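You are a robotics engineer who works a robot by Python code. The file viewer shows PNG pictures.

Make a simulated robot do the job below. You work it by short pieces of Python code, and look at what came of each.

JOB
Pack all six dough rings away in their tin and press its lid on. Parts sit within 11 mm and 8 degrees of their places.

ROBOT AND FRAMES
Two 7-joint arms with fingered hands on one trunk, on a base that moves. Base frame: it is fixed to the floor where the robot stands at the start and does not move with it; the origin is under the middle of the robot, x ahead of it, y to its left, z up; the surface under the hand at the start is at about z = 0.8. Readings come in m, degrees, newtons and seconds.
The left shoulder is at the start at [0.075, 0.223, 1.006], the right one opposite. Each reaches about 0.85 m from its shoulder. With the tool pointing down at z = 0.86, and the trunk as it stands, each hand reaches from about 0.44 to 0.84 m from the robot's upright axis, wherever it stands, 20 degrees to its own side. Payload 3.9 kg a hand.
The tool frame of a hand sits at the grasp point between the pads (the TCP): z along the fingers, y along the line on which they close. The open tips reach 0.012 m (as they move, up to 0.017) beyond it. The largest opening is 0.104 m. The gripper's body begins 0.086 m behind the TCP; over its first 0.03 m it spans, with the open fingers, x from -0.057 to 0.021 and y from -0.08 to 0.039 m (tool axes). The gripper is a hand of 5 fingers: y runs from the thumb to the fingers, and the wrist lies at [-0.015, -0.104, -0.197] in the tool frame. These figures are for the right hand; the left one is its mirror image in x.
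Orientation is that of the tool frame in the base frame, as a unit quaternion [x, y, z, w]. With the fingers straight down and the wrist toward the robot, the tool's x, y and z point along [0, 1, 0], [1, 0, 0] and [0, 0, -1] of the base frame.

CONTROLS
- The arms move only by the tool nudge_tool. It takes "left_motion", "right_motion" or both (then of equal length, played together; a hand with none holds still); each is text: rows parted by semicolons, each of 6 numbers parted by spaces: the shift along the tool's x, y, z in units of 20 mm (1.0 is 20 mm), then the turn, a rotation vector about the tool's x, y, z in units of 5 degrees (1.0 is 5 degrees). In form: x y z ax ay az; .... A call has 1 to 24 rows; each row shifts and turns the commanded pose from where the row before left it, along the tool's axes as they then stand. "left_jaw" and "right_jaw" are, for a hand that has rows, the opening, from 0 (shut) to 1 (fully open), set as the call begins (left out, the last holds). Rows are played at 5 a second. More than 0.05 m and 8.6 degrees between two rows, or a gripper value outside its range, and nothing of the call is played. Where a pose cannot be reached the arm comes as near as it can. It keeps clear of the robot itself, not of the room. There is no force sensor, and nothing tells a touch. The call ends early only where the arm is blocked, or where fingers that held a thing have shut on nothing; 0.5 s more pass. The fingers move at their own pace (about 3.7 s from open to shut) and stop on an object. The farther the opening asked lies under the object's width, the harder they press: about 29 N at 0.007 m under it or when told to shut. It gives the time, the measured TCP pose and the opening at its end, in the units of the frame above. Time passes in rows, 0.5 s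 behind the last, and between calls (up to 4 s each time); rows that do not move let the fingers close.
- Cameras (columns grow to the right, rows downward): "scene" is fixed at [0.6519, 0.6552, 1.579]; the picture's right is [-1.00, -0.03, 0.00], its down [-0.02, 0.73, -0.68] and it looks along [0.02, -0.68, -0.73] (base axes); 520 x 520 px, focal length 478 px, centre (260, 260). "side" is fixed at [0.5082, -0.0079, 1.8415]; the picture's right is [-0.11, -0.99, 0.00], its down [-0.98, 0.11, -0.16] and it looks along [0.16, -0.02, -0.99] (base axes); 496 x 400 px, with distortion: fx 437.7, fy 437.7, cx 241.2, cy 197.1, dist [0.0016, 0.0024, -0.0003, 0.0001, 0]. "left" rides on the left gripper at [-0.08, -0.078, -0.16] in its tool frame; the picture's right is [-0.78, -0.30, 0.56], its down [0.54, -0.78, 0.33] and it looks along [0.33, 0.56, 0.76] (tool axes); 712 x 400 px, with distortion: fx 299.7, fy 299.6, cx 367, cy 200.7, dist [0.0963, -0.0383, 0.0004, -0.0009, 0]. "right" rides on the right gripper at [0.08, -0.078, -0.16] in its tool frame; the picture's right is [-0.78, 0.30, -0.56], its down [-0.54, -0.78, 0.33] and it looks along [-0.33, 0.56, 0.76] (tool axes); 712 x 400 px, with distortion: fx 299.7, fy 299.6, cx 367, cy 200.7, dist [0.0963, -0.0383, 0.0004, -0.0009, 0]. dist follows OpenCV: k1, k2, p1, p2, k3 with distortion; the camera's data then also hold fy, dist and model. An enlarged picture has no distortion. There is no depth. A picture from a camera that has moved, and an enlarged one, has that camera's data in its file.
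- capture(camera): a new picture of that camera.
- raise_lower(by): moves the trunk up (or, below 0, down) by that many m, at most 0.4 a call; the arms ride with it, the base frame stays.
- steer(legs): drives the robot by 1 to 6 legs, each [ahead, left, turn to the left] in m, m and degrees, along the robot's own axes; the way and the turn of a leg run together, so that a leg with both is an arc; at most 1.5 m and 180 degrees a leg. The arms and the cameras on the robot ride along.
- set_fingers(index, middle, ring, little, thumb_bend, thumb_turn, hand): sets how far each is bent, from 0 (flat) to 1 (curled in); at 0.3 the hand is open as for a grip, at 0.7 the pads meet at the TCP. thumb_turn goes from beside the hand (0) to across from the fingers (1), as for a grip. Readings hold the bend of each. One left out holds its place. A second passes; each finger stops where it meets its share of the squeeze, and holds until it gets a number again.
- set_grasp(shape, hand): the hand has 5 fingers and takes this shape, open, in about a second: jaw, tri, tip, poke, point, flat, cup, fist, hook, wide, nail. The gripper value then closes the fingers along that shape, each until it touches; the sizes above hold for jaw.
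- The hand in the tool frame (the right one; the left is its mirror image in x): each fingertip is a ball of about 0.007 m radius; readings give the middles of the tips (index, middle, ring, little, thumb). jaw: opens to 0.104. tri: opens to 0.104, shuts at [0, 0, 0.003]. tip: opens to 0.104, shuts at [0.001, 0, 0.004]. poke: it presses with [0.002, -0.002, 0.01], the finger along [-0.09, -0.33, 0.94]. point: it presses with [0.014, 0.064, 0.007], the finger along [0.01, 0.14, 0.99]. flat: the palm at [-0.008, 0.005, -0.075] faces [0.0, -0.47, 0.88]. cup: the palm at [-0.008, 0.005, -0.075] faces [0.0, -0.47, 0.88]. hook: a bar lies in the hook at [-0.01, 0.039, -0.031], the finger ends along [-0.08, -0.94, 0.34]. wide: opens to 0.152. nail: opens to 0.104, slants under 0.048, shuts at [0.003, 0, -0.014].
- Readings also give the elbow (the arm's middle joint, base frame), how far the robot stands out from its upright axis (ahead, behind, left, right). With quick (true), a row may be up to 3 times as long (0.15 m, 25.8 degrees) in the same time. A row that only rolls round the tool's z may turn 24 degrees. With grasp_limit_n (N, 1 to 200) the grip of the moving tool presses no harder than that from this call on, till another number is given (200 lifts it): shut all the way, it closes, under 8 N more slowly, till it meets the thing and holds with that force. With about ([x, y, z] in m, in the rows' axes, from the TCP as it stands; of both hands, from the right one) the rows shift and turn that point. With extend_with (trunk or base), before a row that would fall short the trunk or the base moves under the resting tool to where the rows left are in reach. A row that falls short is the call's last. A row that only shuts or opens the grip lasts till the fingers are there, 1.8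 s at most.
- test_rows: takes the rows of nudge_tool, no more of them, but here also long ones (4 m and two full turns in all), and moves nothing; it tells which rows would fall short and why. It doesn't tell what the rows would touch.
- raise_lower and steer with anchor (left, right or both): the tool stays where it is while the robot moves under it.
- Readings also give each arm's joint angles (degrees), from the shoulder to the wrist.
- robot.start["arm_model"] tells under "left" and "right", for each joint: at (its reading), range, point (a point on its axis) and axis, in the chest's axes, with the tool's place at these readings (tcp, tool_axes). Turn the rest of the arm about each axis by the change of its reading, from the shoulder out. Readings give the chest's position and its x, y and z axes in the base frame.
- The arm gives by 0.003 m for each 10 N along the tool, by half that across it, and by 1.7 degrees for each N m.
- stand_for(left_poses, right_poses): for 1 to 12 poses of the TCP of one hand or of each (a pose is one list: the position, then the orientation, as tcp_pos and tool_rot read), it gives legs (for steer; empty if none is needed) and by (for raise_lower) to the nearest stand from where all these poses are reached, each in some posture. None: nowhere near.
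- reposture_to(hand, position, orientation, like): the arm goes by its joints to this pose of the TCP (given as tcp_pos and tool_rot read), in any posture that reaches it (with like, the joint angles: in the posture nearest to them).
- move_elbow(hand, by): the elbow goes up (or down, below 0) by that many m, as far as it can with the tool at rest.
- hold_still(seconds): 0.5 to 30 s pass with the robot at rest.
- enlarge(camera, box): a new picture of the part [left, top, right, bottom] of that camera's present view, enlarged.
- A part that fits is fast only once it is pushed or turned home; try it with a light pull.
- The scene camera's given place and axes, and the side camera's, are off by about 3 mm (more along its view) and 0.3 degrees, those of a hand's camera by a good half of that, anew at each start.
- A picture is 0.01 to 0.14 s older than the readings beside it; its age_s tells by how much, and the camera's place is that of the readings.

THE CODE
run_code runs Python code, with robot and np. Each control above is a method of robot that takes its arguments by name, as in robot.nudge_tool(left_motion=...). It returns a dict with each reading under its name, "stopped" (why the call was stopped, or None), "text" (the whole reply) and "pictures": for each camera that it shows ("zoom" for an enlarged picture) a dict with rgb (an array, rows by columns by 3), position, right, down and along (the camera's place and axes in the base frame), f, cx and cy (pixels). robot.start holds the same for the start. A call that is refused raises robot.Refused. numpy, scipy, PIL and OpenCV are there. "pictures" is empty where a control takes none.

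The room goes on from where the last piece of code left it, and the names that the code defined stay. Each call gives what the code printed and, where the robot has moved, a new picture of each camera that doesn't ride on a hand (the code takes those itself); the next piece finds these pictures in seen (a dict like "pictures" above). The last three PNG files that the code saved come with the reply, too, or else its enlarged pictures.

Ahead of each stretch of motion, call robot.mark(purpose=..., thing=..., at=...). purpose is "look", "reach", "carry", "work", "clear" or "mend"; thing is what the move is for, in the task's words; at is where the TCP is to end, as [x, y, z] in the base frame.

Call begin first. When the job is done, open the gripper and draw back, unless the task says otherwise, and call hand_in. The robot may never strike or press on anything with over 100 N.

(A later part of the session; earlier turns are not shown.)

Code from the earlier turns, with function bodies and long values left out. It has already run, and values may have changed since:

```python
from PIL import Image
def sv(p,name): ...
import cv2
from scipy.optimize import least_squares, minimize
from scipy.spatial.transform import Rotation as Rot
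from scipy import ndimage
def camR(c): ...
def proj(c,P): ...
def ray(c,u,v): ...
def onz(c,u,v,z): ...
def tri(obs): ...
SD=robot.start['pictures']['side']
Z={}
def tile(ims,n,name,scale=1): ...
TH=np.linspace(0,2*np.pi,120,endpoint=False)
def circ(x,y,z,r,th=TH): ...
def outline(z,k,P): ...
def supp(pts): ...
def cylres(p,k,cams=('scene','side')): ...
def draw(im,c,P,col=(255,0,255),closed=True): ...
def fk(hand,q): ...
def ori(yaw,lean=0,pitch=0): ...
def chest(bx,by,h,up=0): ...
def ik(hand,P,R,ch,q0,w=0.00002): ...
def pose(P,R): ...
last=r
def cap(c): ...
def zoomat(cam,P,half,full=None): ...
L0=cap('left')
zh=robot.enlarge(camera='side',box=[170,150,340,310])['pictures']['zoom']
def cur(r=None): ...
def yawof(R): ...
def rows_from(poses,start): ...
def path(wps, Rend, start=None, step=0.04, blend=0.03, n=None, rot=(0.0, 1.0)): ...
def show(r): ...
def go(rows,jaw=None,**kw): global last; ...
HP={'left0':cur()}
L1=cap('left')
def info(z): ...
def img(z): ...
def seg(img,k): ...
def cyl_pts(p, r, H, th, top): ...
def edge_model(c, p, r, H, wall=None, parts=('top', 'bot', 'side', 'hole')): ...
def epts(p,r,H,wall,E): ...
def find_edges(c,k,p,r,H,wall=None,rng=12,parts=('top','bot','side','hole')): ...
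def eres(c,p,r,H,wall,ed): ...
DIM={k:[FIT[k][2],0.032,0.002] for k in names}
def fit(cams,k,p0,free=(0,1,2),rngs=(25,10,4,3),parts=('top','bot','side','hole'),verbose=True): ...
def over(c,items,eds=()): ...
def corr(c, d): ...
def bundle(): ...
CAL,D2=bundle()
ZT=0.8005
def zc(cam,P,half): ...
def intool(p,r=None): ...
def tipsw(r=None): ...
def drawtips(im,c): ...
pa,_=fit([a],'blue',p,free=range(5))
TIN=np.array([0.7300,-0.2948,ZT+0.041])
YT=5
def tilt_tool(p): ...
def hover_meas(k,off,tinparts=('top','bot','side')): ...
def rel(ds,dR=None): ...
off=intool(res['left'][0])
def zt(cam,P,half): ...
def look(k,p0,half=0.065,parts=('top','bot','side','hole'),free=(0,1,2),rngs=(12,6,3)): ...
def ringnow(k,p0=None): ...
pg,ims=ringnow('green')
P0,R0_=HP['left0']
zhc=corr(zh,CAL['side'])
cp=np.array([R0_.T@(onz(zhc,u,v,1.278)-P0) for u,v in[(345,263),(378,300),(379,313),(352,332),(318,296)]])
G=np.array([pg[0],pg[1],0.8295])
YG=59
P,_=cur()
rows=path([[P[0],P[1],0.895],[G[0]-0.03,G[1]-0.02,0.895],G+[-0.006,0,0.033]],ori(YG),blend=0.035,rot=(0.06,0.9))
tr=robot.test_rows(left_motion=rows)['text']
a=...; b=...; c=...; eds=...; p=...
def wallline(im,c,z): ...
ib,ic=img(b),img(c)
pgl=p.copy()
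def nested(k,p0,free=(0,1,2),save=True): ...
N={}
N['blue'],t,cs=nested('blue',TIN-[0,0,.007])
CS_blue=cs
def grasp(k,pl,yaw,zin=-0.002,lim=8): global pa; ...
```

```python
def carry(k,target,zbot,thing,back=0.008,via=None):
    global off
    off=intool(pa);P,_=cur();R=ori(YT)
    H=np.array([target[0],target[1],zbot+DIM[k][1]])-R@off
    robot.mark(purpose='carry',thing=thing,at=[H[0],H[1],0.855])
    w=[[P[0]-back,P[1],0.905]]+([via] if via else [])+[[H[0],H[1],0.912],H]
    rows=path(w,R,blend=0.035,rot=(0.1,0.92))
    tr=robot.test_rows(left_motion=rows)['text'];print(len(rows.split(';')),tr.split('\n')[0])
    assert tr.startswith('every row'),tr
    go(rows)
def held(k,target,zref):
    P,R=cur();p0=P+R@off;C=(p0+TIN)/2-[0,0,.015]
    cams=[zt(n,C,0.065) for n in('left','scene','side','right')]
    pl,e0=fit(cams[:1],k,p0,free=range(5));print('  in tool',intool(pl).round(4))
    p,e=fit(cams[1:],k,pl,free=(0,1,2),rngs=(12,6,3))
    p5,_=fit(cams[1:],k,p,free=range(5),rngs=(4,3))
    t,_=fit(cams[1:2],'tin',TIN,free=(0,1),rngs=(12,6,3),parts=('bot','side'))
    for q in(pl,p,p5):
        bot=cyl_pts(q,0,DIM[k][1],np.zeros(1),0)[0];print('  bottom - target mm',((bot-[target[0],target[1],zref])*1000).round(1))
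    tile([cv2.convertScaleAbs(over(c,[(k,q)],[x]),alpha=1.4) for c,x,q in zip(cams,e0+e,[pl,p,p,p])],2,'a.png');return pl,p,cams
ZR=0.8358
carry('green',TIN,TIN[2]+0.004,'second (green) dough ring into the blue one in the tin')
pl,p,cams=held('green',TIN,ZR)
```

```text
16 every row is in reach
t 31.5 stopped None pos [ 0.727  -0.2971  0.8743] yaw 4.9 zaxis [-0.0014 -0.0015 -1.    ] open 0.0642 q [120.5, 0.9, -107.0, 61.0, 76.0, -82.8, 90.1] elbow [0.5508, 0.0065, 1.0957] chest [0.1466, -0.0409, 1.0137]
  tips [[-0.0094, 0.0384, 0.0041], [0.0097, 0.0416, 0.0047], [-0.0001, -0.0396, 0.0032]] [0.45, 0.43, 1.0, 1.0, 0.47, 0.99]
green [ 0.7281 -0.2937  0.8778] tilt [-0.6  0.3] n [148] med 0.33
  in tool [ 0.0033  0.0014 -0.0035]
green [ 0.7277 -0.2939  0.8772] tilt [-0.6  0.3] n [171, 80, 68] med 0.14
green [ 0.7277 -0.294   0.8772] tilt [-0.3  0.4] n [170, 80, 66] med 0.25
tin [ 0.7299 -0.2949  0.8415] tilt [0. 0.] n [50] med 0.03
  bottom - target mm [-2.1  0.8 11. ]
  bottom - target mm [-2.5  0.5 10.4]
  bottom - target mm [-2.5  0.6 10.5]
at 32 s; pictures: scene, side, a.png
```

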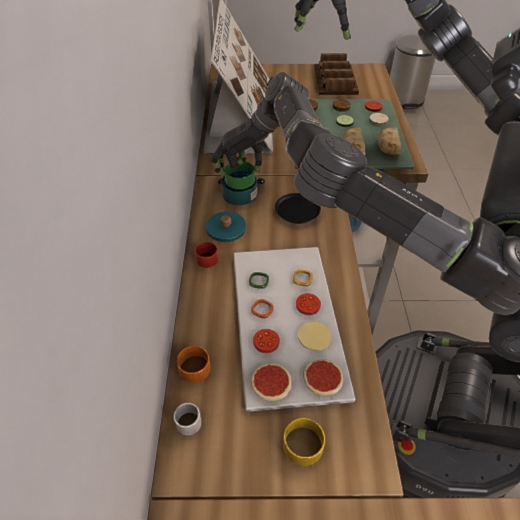

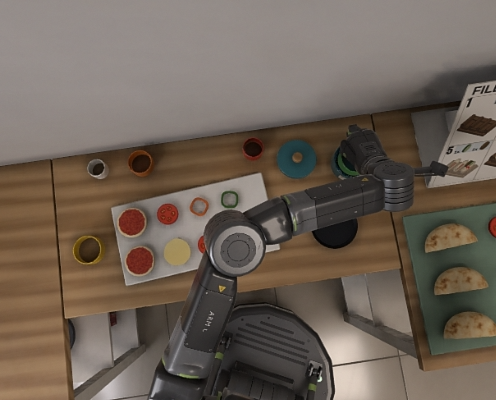

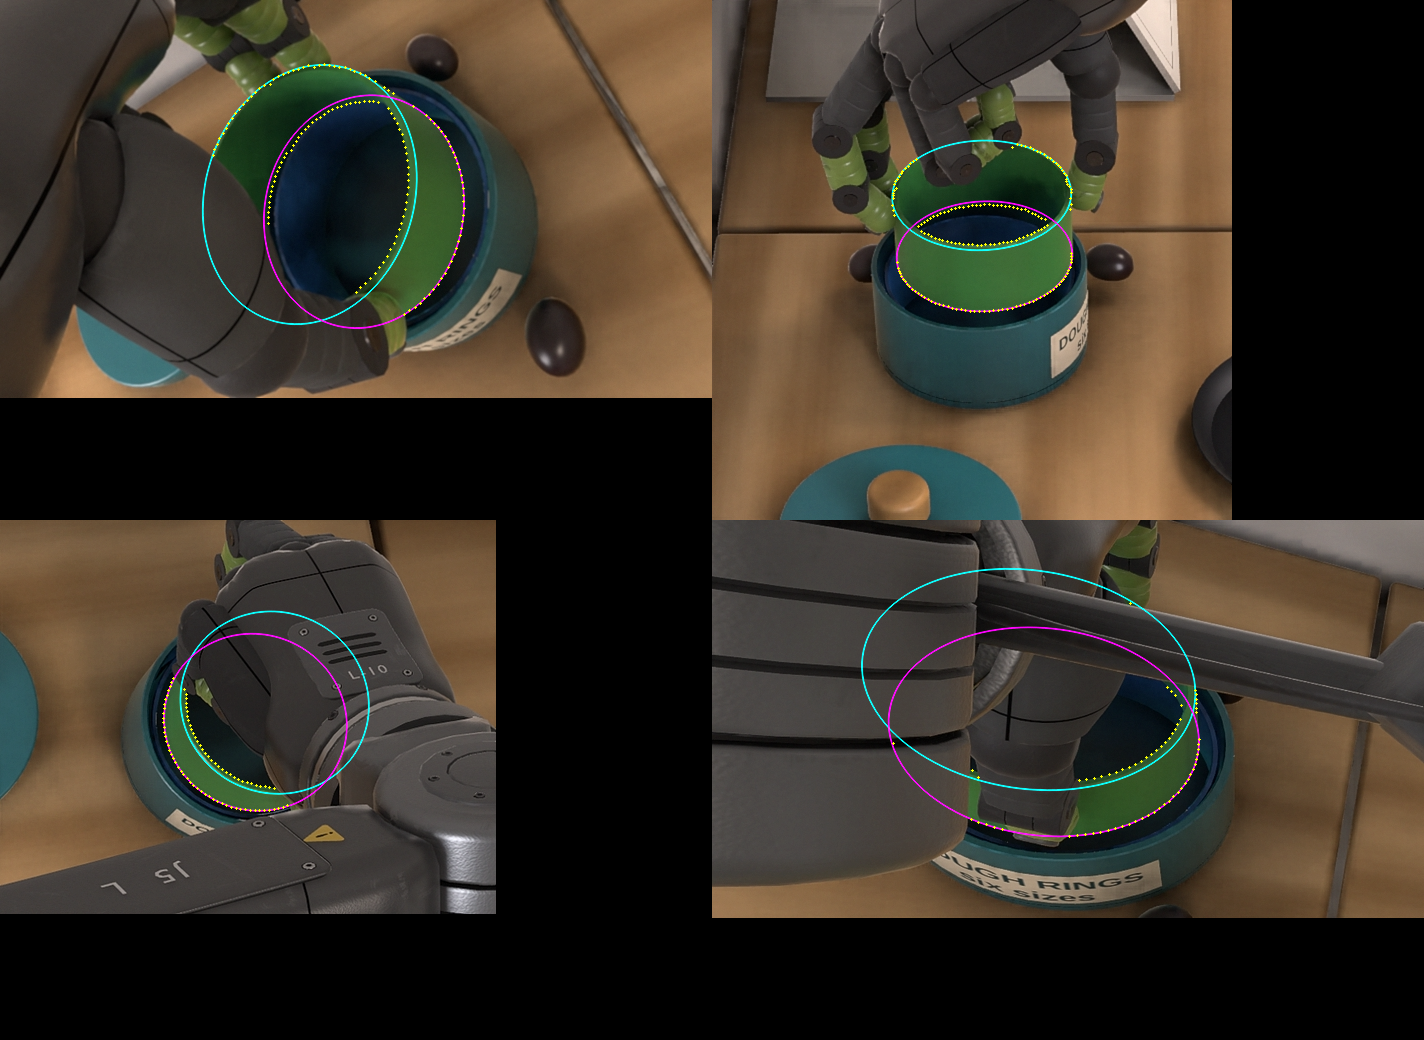

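```python
def score(c,k):
    im=cv2.GaussianBlur(c['rgb'].astype(np.float32),(0,0),0.8);r,g,b=im[...,0],im[...,1],im[...,2]
    return {'blue':b-0.7*g,'green':g-0.6*b,'yellow':r,'orange':r-0.5*g,'red':r-1.2*g,'white':np.minimum(r,b)}[k]
def rim(cs,k,p0,free=(0,1),name='b.png',tin=None):
    tin=TIN if tin is None else tin
    p=np.array(list(p0[:3])+[0,0],float);r,H,w=DIM[k];free=list(free);S=[score(c,k) for c in cs]
    for g in(7,4,2.5,2):
        eds=[]
        for c,sc in zip(cs,S):
            v=c['position'][:2]-p[:2];a0=np.arctan2(v[1],v[0]);E=[];Nn=[];Q=[]
            tinp=proj(c,circ(*tin[:3],0.0418)).astype(np.float32)
            for th in TH:
                cs_=np.cos(th-a0)
                if -0.1<cs_<0.4:continue
                inner=int(cs_>=0.4);rr=r-inner*w
                U=proj(c,cyl_pts(p,rr,H,np.array([th-.01,th,th+.01]),1));t=U[2]-U[0];n=np.array([t[1],-t[0]]);n/=np.linalg.norm(n)
                n*=np.sign(n@(U[1]-proj(c,p[:3])[0]))*(1-2*inner)
                if cv2.pointPolygonTest(tinp,tuple(map(float,U[1]-n*3)),True)<2:continue
                s=np.arange(-g-2,g+2.01,0.5);X=U[1]+s[:,None]*n-0.5;val=ndimage.map_coordinates(sc,[X[:,1],X[:,0]],order=1)
                Gd=np.zeros(len(s));Gd[2:-2]=val[:-4]-val[4:];j=4+Gd[4:-4].argmax()
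                if Gd[j]<5:continue
                ww=np.clip(Gd[j-2:j+3],0,None)**2;d=(ww*s[j-2:j+3]).sum()/ww.sum()
                E.append((th,1,inner));Nn.append(n);Q.append(U[1]+d*n)
            eds.append((np.array(E),np.array(Nn),np.array(Q).reshape(-1,2)))
        def f(x):
            q=p.copy();q[free]=x;return np.concatenate([eres(c,q,r,H,w,e) for c,e in zip(cs,eds)])
        s=least_squares(f,p[free],loss='cauchy',f_scale=max(0.5,g/5),x_scale=np.array([.001,.001,.001,.02,.02])[free]);p[free]=s.x
    print('rim',k,'rel TIN mm',((p[:3]-TIN)*1000).round(2),np.degrees(p[3:]).round(1),[len(e[0]) for e in eds],np.median(np.abs(s.fun)).round(2))
    if name:tile([cv2.convertScaleAbs(over(c,[],[e]),alpha=1.5) for c,e in zip(cs,eds)],2,name)
    return p
N['blue']=rim(CS_blue[1:],'blue',[*TIN[:2],ZR],free=(0,1,2))
for c_ in CS_blue[1:]:
    rim([c_],'blue',N['blue'],name=None);t,_=fit([c_],'tin',TIN,free=(0,1),rngs=(6,3))
```

```text
rim blue rel TIN mm [ 0.62 -1.12 -8.63] [0. 0.] [100, 71] 0.43
rim blue rel TIN mm [ 0.4  -1.23 -8.63] [0. 0.] [100] 0.48
tin [ 0.7301 -0.2948  0.8415] tilt [0. 0.] n [98] med 0.06
rim blue rel TIN mm [ 0.64 -1.12 -8.63] [0. 0.] [71] 0.33
tin [ 0.7296 -0.2957  0.8415] tilt [0. 0.] n [97] med 0.05
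at 32 s; pictures: b.png
```

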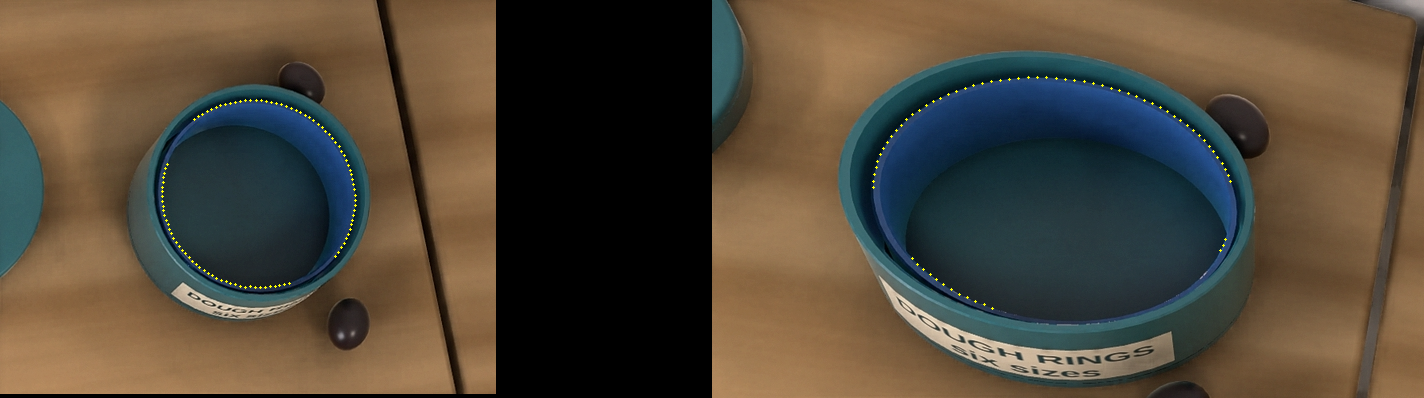

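```python
def anchor(c,parts=('top','bot','side')):
    t,e=fit([c],'tin',TIN,free=(0,1),rngs=(8,4,3),parts=parts,verbose=False);o=dict(c);o['position']=c['position']+TIN-t[:3]
    print('   anchor',((TIN-t[:3])*1000).round(2),len(e[0][0]));return o
N['blue']=rim([anchor(c_) for c_ in CS_blue[1:]],'blue',[*TIN[:2],ZR],free=(0,1,2),name=None);ZR=0.835
def bottom(k,p): return cyl_pts(p,0,DIM[k][1],np.zeros(1),0)[0]
d=(N['blue'][:2]-bottom('green',p)[:2])*1000;print(d)
off=intool(pl)
go(rel([[d[0]*.6,d[1]*.6,-3.5],[d[0],d[1],-8]]))
pl,p,cams=held('green',N['blue'],ZR)
```

```text
anchor [-0.11  0.05  0.  ] 98
   anchor [0.42 0.91 0.  ] 97
rim blue rel TIN mm [ 0.31 -0.57 -7.24] [0. 0.] [100, 77] 0.45
[ 2.78318493 -1.09693109]
t 32.4 stopped None pos [ 0.7301 -0.2989  0.8669] yaw 5.1 zaxis [-0.0013 -0.0015 -1.    ] open 0.0642 q [119.5, 0.6, -107.2, 60.2, 75.3, -82.1, 90.1] elbow [0.5528, 0.0058, 1.0892] chest [0.1466, -0.041, 1.0137]
  tips [[-0.0094, 0.0384, 0.0041], [0.0097, 0.0416, 0.0047], [-0.0001, -0.0396, 0.0032]] [0.45, 0.43, 1.0, 1.0, 0.47, 0.99]
green [ 0.7329 -0.2948  0.8705] tilt [-0.5  0.2] n [150] med 0.32
  in tool [ 0.0038  0.0031 -0.0036]
green [ 0.7309 -0.2949  0.8687] tilt [-0.5  0.2] n [182, 79, 63] med 0.41
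green [ 0.731  -0.2949  0.8688] tilt [-0.3  0.2] n [181, 79, 63] med 0.43
tin [ 0.7299 -0.2949  0.8415] tilt [0. 0.] n [52] med 0.06
  bottom - target mm [2.4 0.2 4.5]
  bottom - target mm [0.5 0.2 2.8]
  bottom - target mm [0.5 0.3 2.9]
at 32 s; pictures: scene, side, a.png
```

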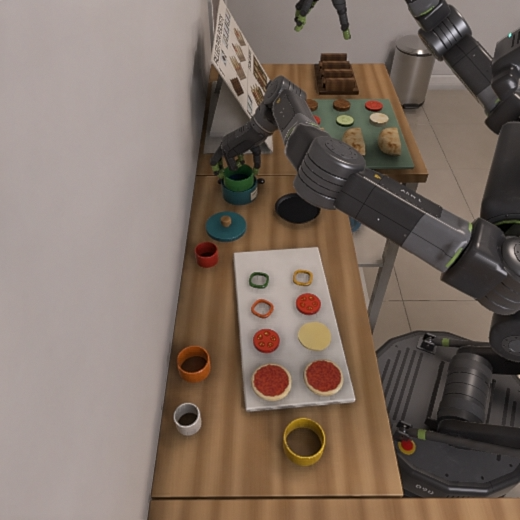

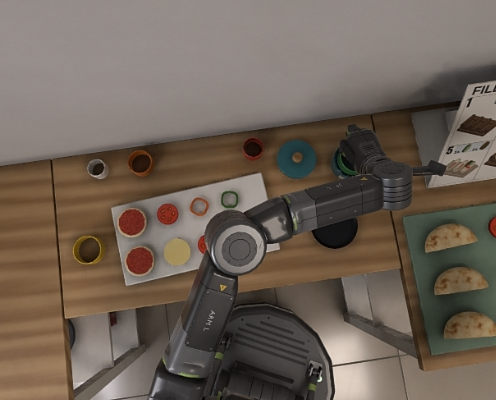

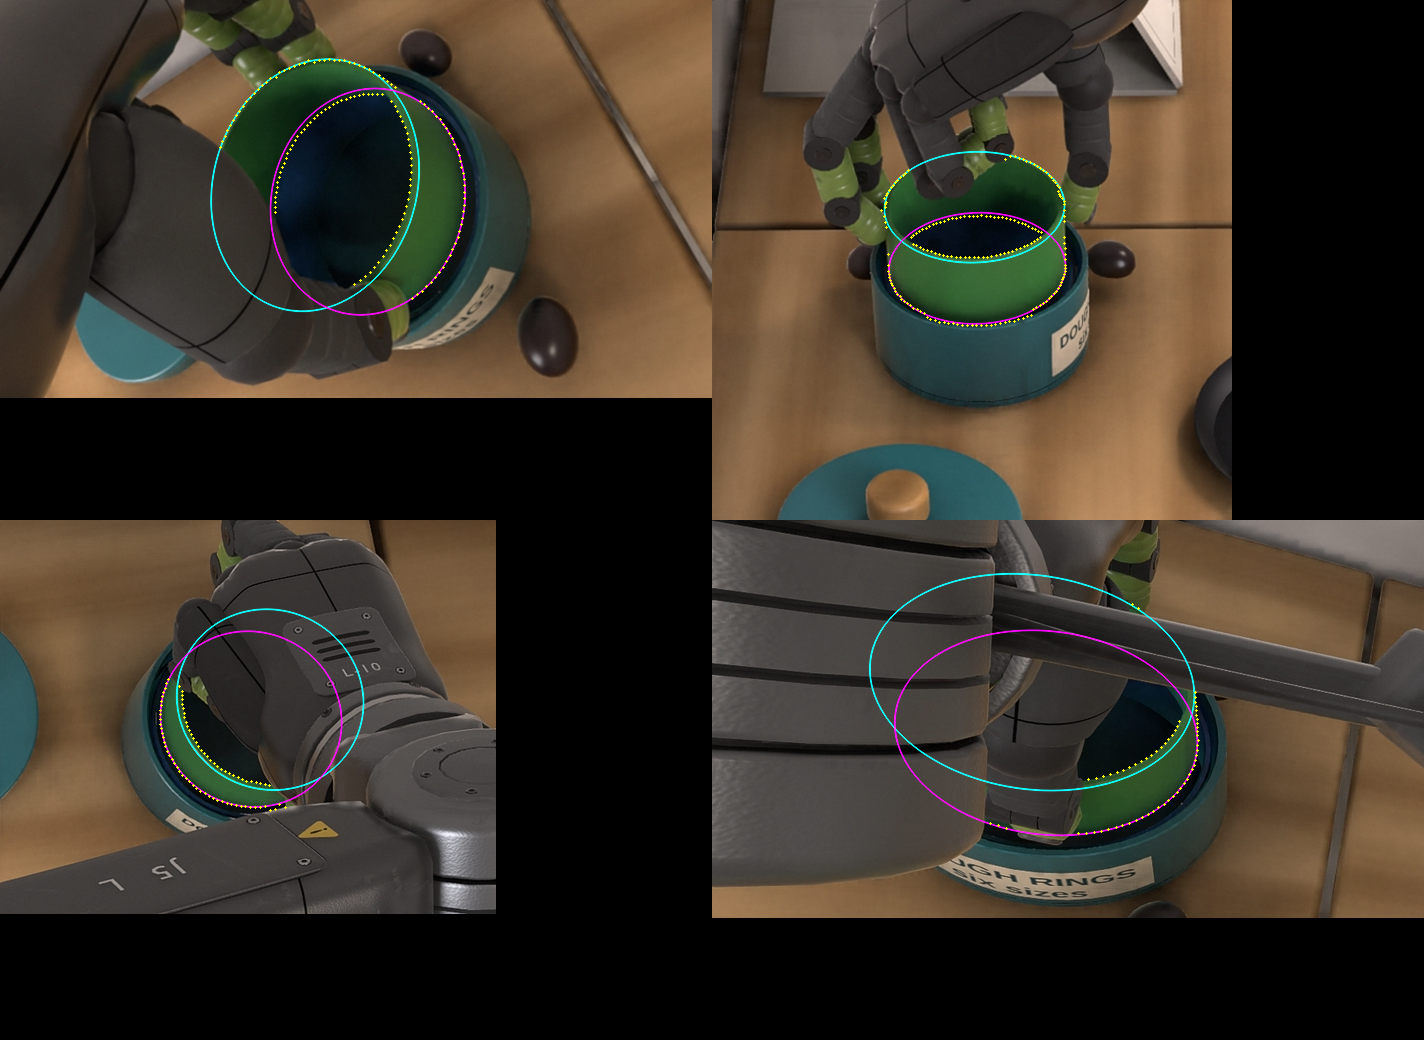

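```python
def incam(c,p): return camR(c)@(np.array(p[:3])-c['position'])
before=incam(cams[0],pl)
go(rel([[-0.4,-0.2,-3.5],[-0.5,-0.2,-7.5],[-0.5,-0.2,-11]]))
def inserted(k):
    P,R=cur();cams=[zt(n,TIN,0.06) for n in('left','scene','side','right')]
    q,e=fit(cams[:1],k,[*(P+R@off),*pl[3:]],free=(0,1,2),rngs=(12,5,3));print('  slip in hand mm',((incam(cams[0],q)-before)*1000).round(1))
    q2,_=fit(cams[1:],k,q,free=(0,1,2),rngs=(8,4,3),parts=('top','hole'))
    fit(cams[1:2],'tin',TIN,free=(0,1),rngs=(12,6,3),parts=('bot','side'))
    tile([cv2.convertScaleAbs(img(c),alpha=1.4) for c in cams],2,'a.png');return q2
q=inserted('green')
```

```text
t 33.2 stopped None pos [ 0.7296 -0.3004  0.8572] yaw 4.9 zaxis [-0.0014 -0.0015 -1.    ] open 0.0642 q [118.6, 0.5, -107.5, 60.4, 74.6, -81.7, 90.8] elbow [0.5539, 0.0031, 1.0855] chest [0.1466, -0.041, 1.0137]
  tips [[-0.0094, 0.0384, 0.0041], [0.0097, 0.0416, 0.0047], [-0.0001, -0.0396, 0.0032]] [0.45, 0.43, 1.0, 1.0, 0.47, 0.99]
green [ 0.7307 -0.2953  0.8589] tilt [-0.5  0.2] n [115] med 0.32
  slip in hand mm [ 0.1 -0.1  0.8]
green [ 0.7302 -0.2961  0.8588] tilt [-0.5  0.2] n [109, 33, 24] med 0.41
tin [ 0.7299 -0.2949  0.8415] tilt [0. 0.] n [51] med 0.05
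at 33 s; pictures: scene, side, a.png
```

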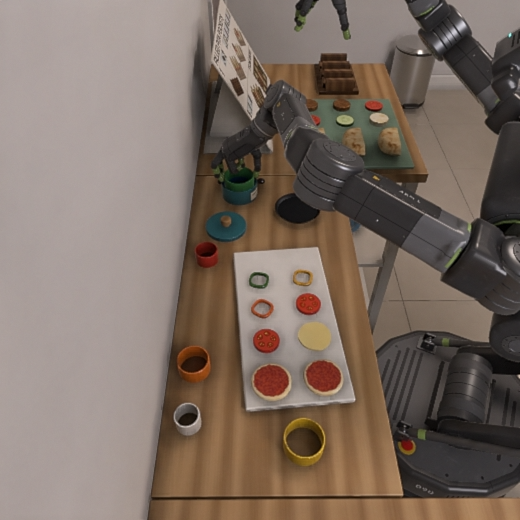

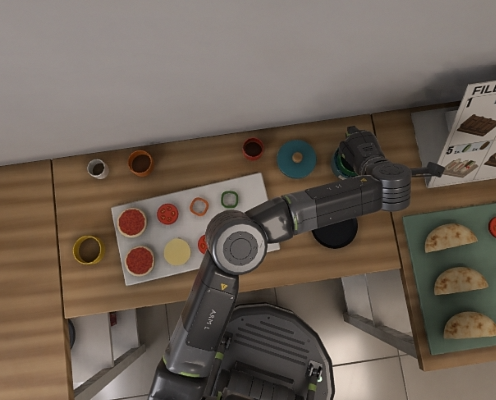

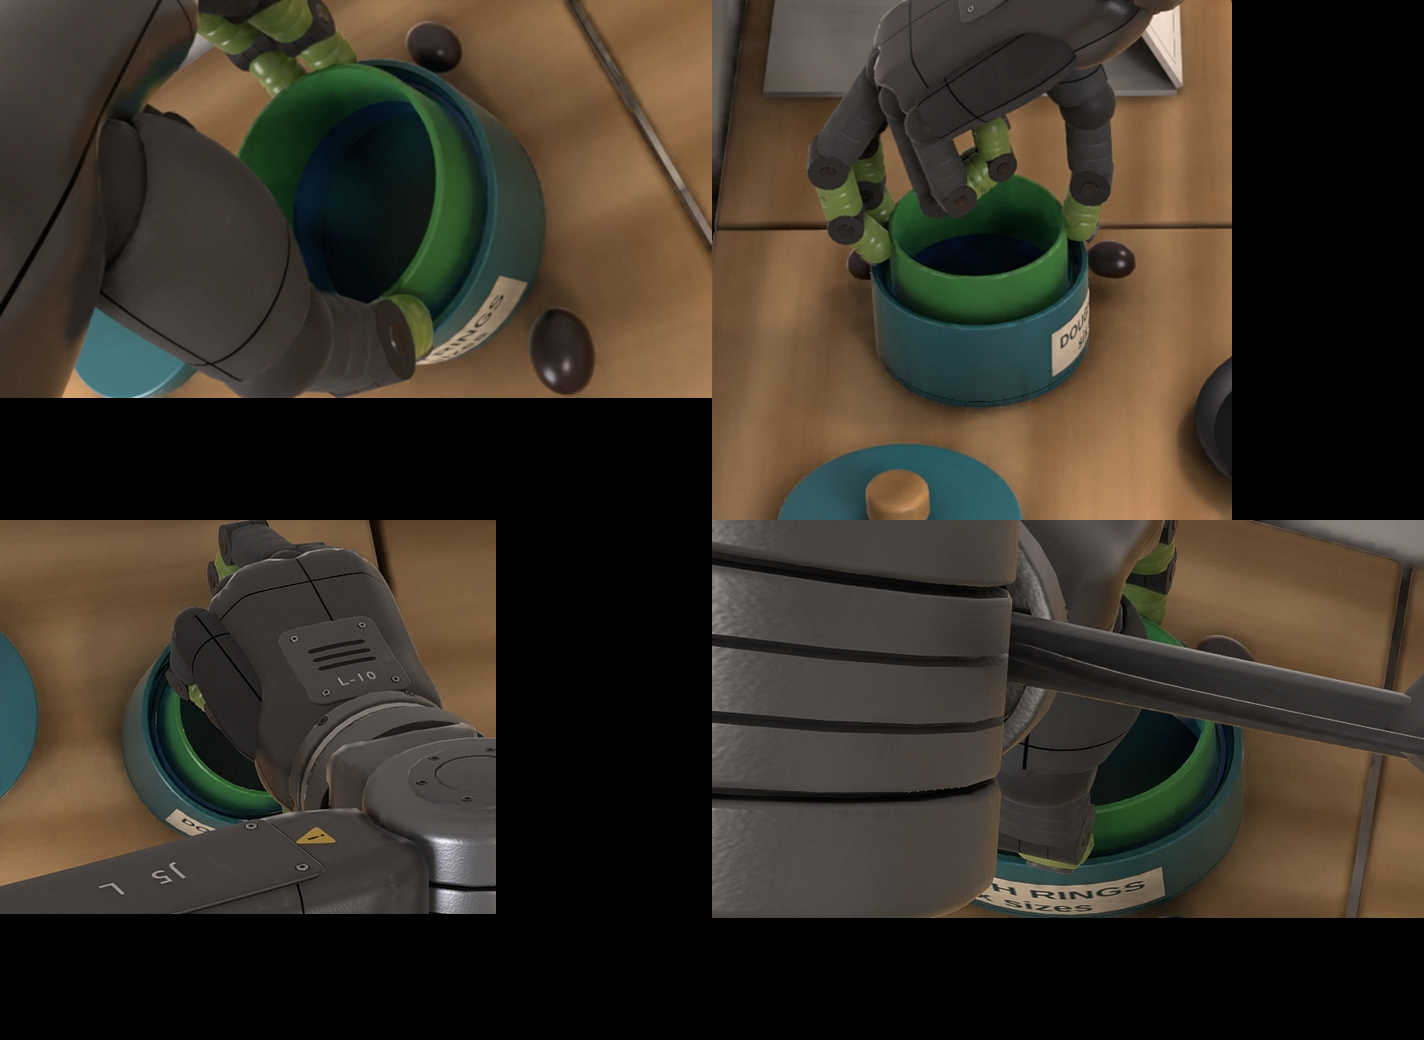

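```python
def release(thing,opening,nxt):
    P,_=cur();robot.mark(purpose='clear',thing=thing,at=P.tolist())
    go('0 0 0 0 0 0',jaw=opening/0.104)
    cams=[zt(n,TIN-[0,0,.005],0.065) for n in('left','scene','side','right')]
    pn,ims=ringnow(nxt)
    tile([cv2.convertScaleAbs(img(c),alpha=1.4) for c in cams]+ims,3,'a.png',0.8);return pn
pn=release('second (green) dough ring in the tin',0.080,'yellow')
```

```text
t 34.7 stopped None pos [ 0.7297 -0.3004  0.8576] yaw 5.1 zaxis [-0.0013 -0.0015 -1.    ] open 0.079 q [118.6, 0.5, -107.5, 60.4, 74.6, -81.7, 90.8] elbow [0.5539, 0.0031, 1.0855] chest [0.1466, -0.0409, 1.0137]
  tips [[-0.0096, 0.0472, 0.0044], [0.0088, 0.0471, 0.0045], [0.0004, -0.0476, 0.003]] [0.39, 0.39, 0.96, 0.98, 0.4, 0.99]
yellow [0.591  0.3416 0.8315] tilt [0. 0.] n [231, 239] med 0.21
at 35 s; pictures: scene, side, a.png
```

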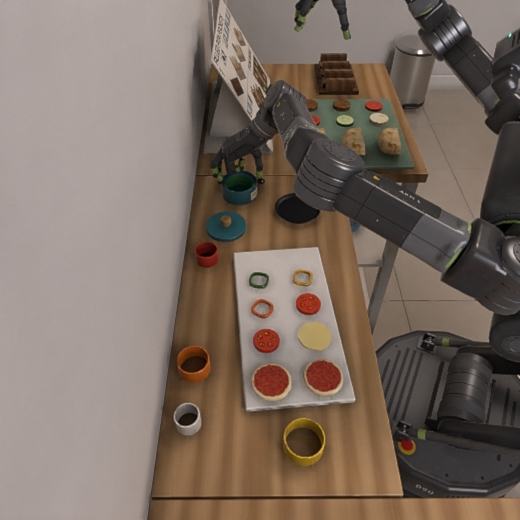

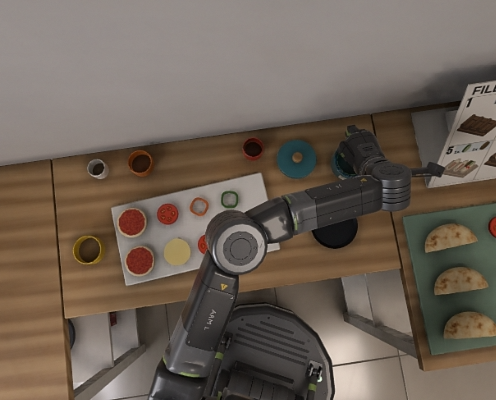

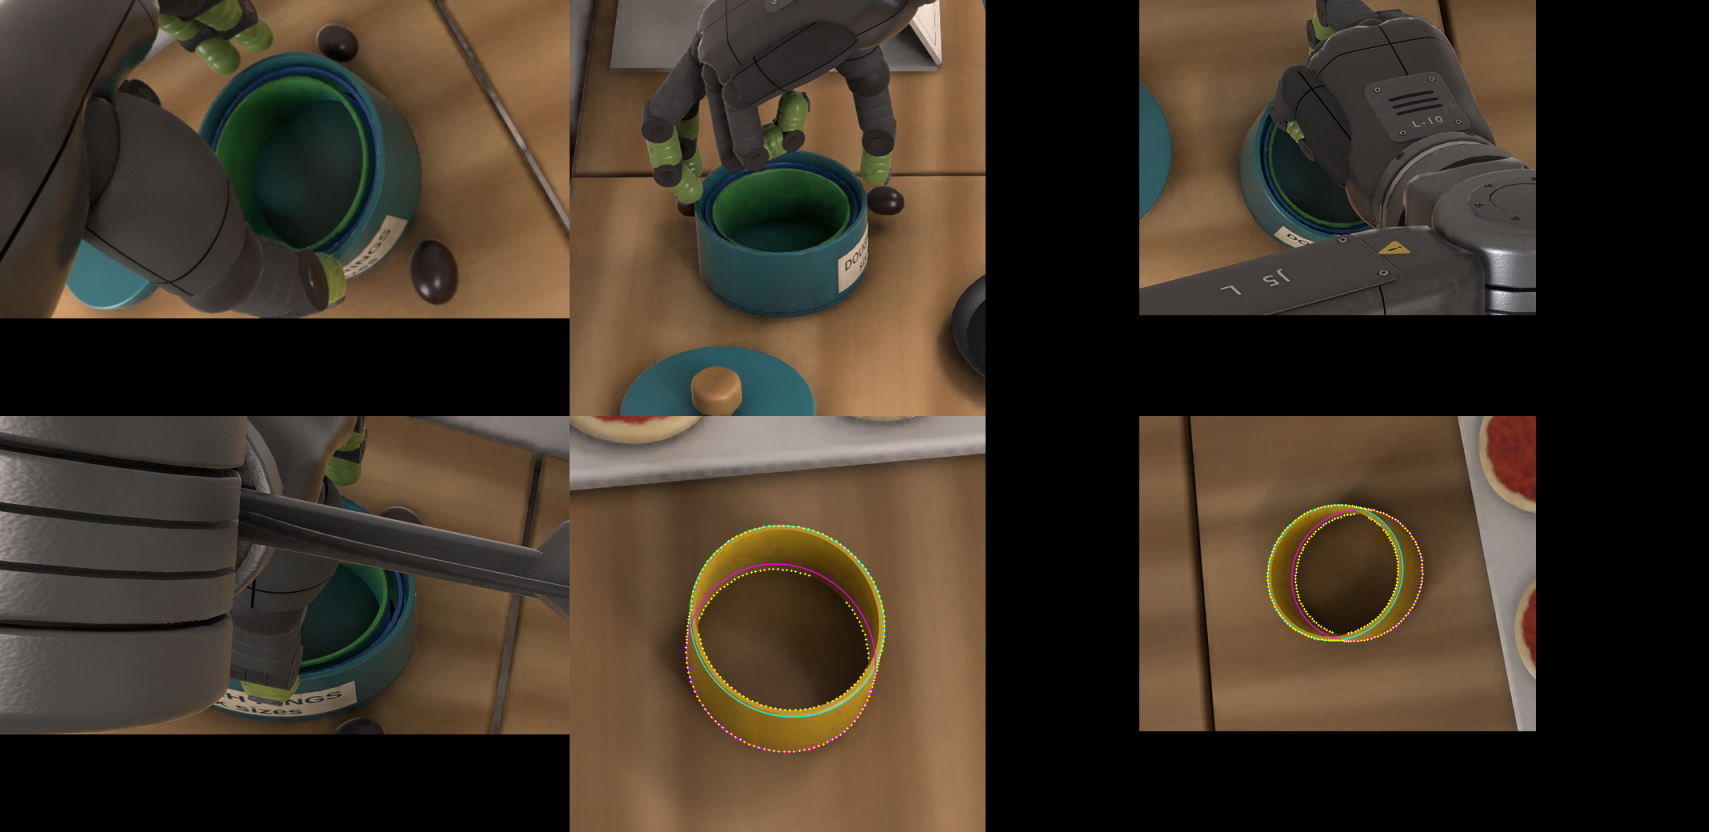

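```python
Ms=[];Ts=[]
for c_,(P_,R_) in[(robot.start['pictures']['left'],cur(robot.start)),(L0,HP['left0']),(L1,HP['left1']),(cap('left'),cur())]:
    Ms.append(camR(c_)@R_);Ts.append(R_.T@(c_['position']-P_))
print(np.round(Ts,4));MM=Rot.from_matrix(Ms).mean().as_matrix();print([np.degrees(Rot.from_matrix(m@MM.T).as_rotvec()).round(2) for m in Ms])
MT=np.array([-0.08,-0.078,-0.16])
def zc(cam,P,half):
    c=zoomat(cam,P,half)
    if cam=='left':
        p_,R_=cur();c=dict(c);c['position']=p_+R_@MT;c['right'],c['down'],c['along']=MM@R_.T
    return corr(c,CAL[cam])
def reach(k,pn,yaw,thing,prev,back=0.0,jaw=None):
    G=np.array([pn[0],pn[1],0.8295]);robot.mark(purpose='reach',thing=thing,at=G.tolist());P,_=cur()
    rows=path([[P[0],P[1],0.895],[G[0]-4*back,G[1]-0.02,0.895],G+[-back,0,0.033]],ori(yaw),blend=0.035,rot=(0.06,0.9))
    tr=robot.test_rows(left_motion=rows)['text'];print(len(rows.split(';')),tr.split('\n')[0]);assert tr.startswith('every row'),tr
    go(rows,jaw=jaw)
    a=zc('left',G-[0,0,.01],0.075);p,eds=fit([a],k,pn);print(intool(p).round(4))
    Image.fromarray(over(a,[(k,p)],eds)).save('a.png')
    return p
def innermost(k,p0,use=('scene','side','right')):
    cs=[anchor(zt(n,TIN-[0,0,.01],0.06)) for n in use]
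    return rim(cs,k,[*p0[:2],ZR],free=(0,1,2))
pgl=reach('yellow',pn,5,'third (yellow) dough ring','green')
N['green']=innermost('green',N['blue'])
```

```text
[[-0.0792 -0.0773 -0.1593]
 [-0.0803 -0.0758 -0.1614]
 [-0.0793 -0.0782 -0.1592]
 [-0.0794 -0.0778 -0.1605]]
[array([ 0.11, -0.01, -0.1 ]), array([-0.01,  0.12, -0.07]), array([-0.08, -0.08,  0.04]), array([-0.02, -0.03,  0.12])]
24 every row is in reach
t 40.7 stopped None pos [0.5893 0.3433 0.8617] yaw 4.9 zaxis [ 0.  0. -1.] open 0.079 q [140.0, 126.8, -95.3, 131.4, 69.6, -90.8, 28.8] elbow [0.2514, 0.4606, 0.8985] chest [0.1452, -0.0376, 1.0148]
  tips [[-0.0096, 0.0472, 0.0044], [0.0088, 0.0471, 0.0045], [0.0004, -0.0476, 0.003]] [0.39, 0.39, 0.95, 0.96, 0.4, 0.99]
yellow [0.5898 0.3416 0.8316] tilt [0. 0.] n [237] med 0.09
[-0.0017  0.0004  0.0301]
   anchor [0.07 0.12 0.  ] 117
   anchor [-0.1   0.05  0.  ] 99
   anchor [0.49 1.68 0.  ] 97
rim green rel TIN mm [-0.19  0.61 -6.23] [0. 0.] [62, 100, 102] 0.33
at 41 s; pictures: scene, side, a.png, b.png
```

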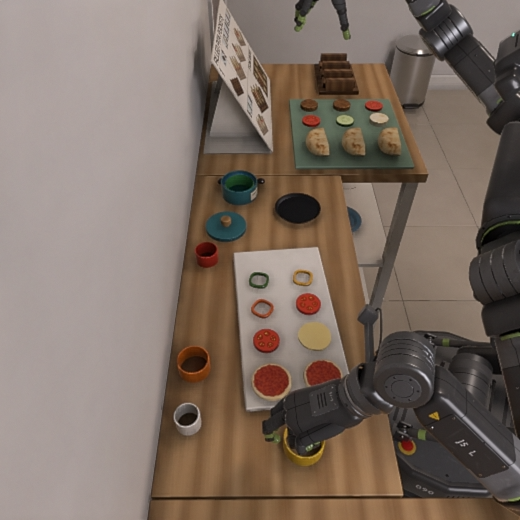

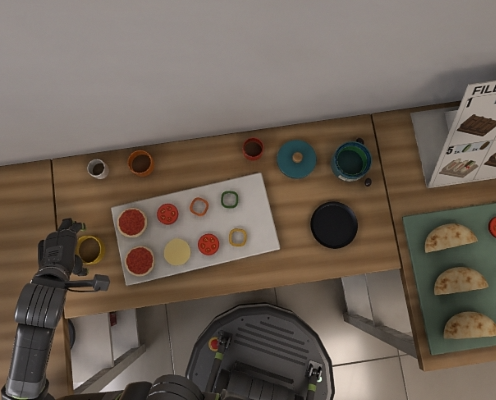

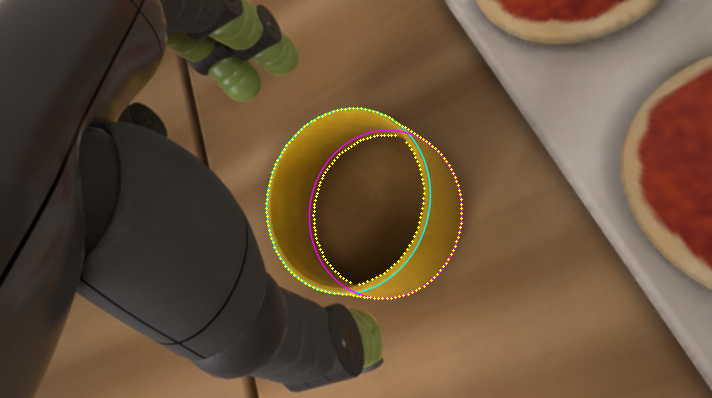

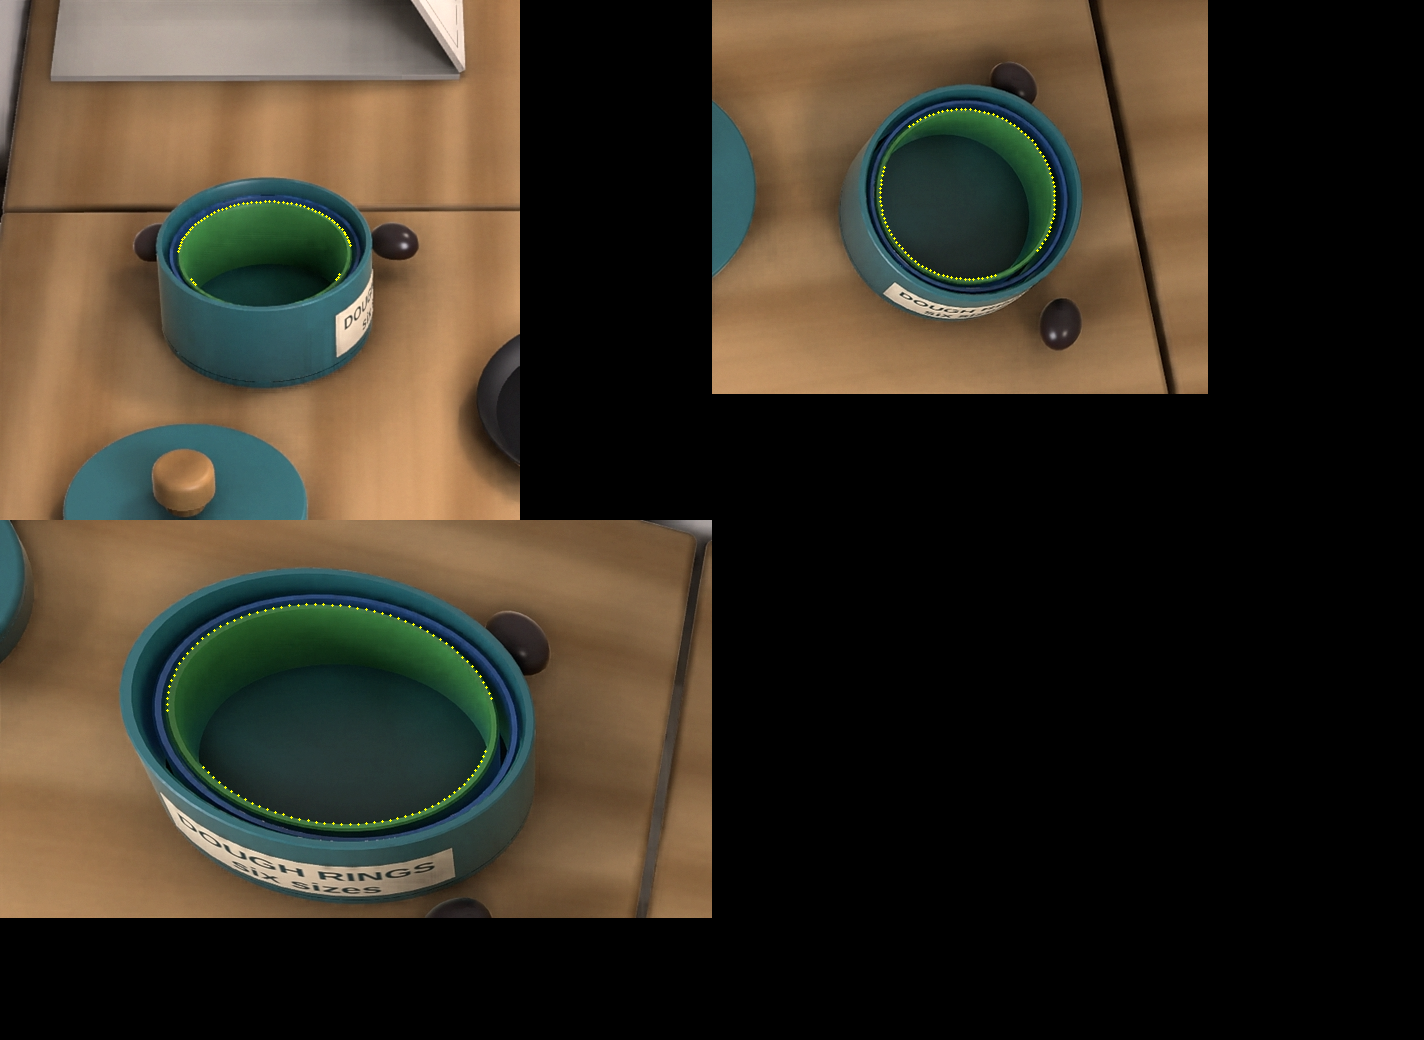

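```python
def predict(wps,Rend,n=20):
    ch=(np.array(last['chest position']),np.array(last['chest axes']).T);q=np.array(last['left_joint angles']);P,R=cur()
    p_,_,_=fk('left',q);e0=ch[1]@p_+ch[0]-P
    for w in wps:
        for t in np.linspace(0,1,6)[1:]:
            q,e,el=ik('left',P+(np.array(w)-P)*t+e0,Rend,ch,q)
        P=np.array(w);print(P,q.round(0),el.round(3))
predict([[0.59,0.342,0.83],[0.59,0.342,0.9],[0.61,0.25,0.9],[0.64,0.1,0.9],[0.73,-0.295,0.9]],ori(5))
print([onz(corr(SD,CAL['side']),u,v,ZT).round(3) for u,v in[(64,320),(72,394),(30,398)]])
```

```text
[0.59  0.342 0.83 ] [ 139.  130. -101.  132.   66.  -86.   29.] [0.238 0.455 0.888]
[0.59  0.342 0.9  ] [141. 122. -89. 129.  74. -97.  30.] [0.277 0.465 0.911]
[0.61 0.25 0.9 ] [139. 108. -96. 136.  72. -96.  52.] [0.341 0.467 0.955]
[0.64 0.1  0.9 ] [ 134.   76. -102.  134.   70.  -95.   84.] [0.478 0.401 1.052]
[ 0.73  -0.295  0.9  ] [ 119.    1. -100.   57.   71.  -87.   86.] [0.552 0.006 1.09 ]
[array([0.438, 0.414, 0.8  ]), array([0.275, 0.404, 0.8  ]), array([0.277, 0.499, 0.8  ])]
at 41 s; pictures: none, as the robot has not moved
```

```python
last=robot.move_elbow(hand='left',by=0.06);show(last)
a=zc('left',pgl[:3]-[0,0,.01],0.075);pgl,_=fit([a],'yellow',pgl);print(intool(pgl).round(4))
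grasp('yellow',pgl,5,zin=-0.0015)
```

```text
t 41.9 stopped None pos [0.5899 0.3425 0.8613] yaw 4.9 zaxis [ 0.  0. -1.] open 0.079 q [122.2, 126.5, -87.1, 131.5, 73.3, -80.0, 32.6] elbow [0.2304, 0.4717, 0.9514] chest [0.1451, -0.0374, 1.0151]
  tips [[-0.0096, 0.0472, 0.0044], [0.0088, 0.0471, 0.0045], [0.0004, -0.0476, 0.003]] [0.39, 0.39, 0.95, 0.96, 0.4, 0.99]
yellow [0.5903 0.3415 0.8315] tilt [0. 0.] n [233] med 0.05
[-0.0011  0.0003  0.0298]
t 42.7 stopped None pos [0.5903 0.341  0.8311] yaw 4.9 zaxis [-0.0014 -0.0015 -1.    ] open 0.079 q [120.9, 128.4, -92.9, 132.4, 69.1, -74.4, 33.5] elbow [0.2173, 0.4674, 0.9469] chest [0.145, -0.0374, 1.0151]
  tips [[-0.0096, 0.0472, 0.0044], [0.0088, 0.0471, 0.0045], [0.0004, -0.0476, 0.003]] [0.39, 0.39, 0.95, 0.96, 0.4, 0.99]
yellow [0.5908 0.3413 0.8318] tilt [0. 0.] n [199] med 0.1
before closing [ 0.0002  0.0005 -0.0007]
t 44.4 stopped None pos [0.5901 0.3408 0.831 ] yaw 4.9 zaxis [ 0.  0. -1.] open 0.0587 q [120.9, 128.5, -93.0, 132.5, 69.0, -74.3, 33.6] elbow [0.2173, 0.4674, 0.9469] chest [0.1449, -0.0375, 1.0151]
  tips [[-0.0087, 0.0368, 0.0045], [0.0088, 0.0382, 0.0032], [0.0003, -0.0355, 0.0031]] [0.47, 0.46, 0.98, 1.0, 0.48, 1.0]
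yellow [0.5909 0.3415 0.8318] tilt [-0.2 -0.1] n [163] med 0.1
held [ 0.0007  0.0008 -0.0008]
at 44 s; pictures: scene, side, a.png
```

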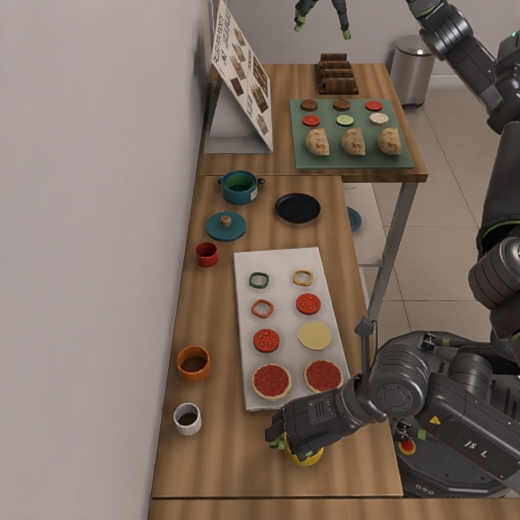

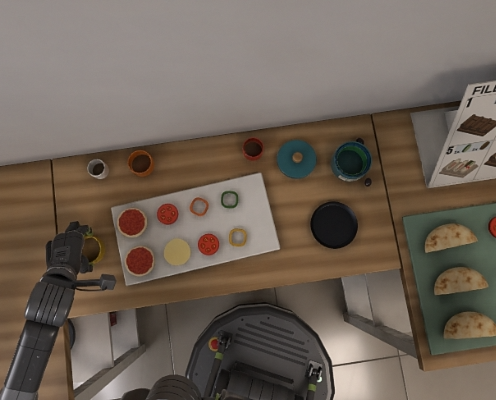

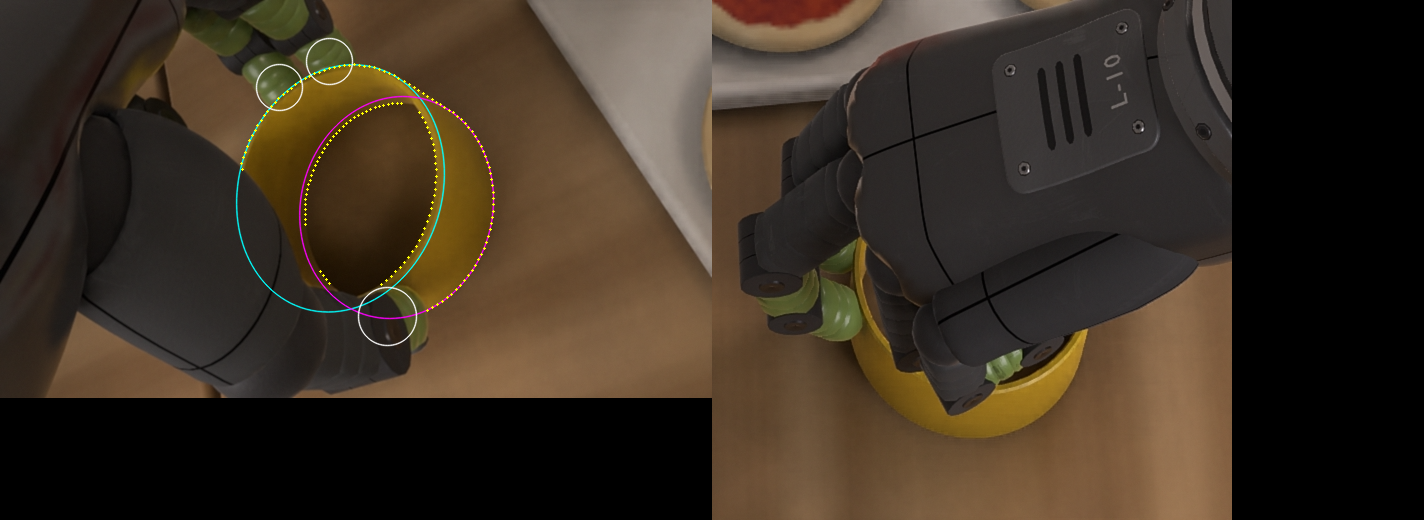

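```python
carry('yellow',N['green'],ZR+0.009,'third (yellow) dough ring into the green one in the tin',back=-0.005)
pl,p,cams=held('yellow',N['green'],ZR)
```

```text
24 every row is in reach
t 50.3 stopped None pos [ 0.7294 -0.2944  0.8736] yaw 5.1 zaxis [ 0.0013  0.0015 -1.    ] open 0.0581 q [109.9, 2.5, -88.5, 61.0, 57.8, -92.7, 85.6] elbow [0.5623, 0.0087, 1.0452] chest [0.1444, -0.0408, 1.0147]
  tips [[-0.0086, 0.0365, 0.0035], [0.0088, 0.0382, 0.0032], [0.0003, -0.0355, 0.0031]] [0.47, 0.47, 1.0, 1.0, 0.48, 1.0]
yellow [ 0.7301 -0.2937  0.8745] tilt [-0.6  0. ] n [119] med 0.1
  in tool [ 0.0007  0.0008 -0.0009]
yellow [ 0.7304 -0.2951  0.8745] tilt [-0.6  0. ] n [149, 68, 52] med 0.36
yellow [ 0.7304 -0.2952  0.8745] tilt [-0.1  0.1] n [146, 68, 52] med 0.42
tin [ 0.7299 -0.2949  0.8415] tilt [0. 0.] n [51] med 0.05
  bottom - target mm [0.3 0.2 8.5]
  bottom - target mm [ 0.5 -1.2  8.5]
  bottom - target mm [ 0.5 -1.   8.5]
at 50 s; pictures: scene, side, a.png
```

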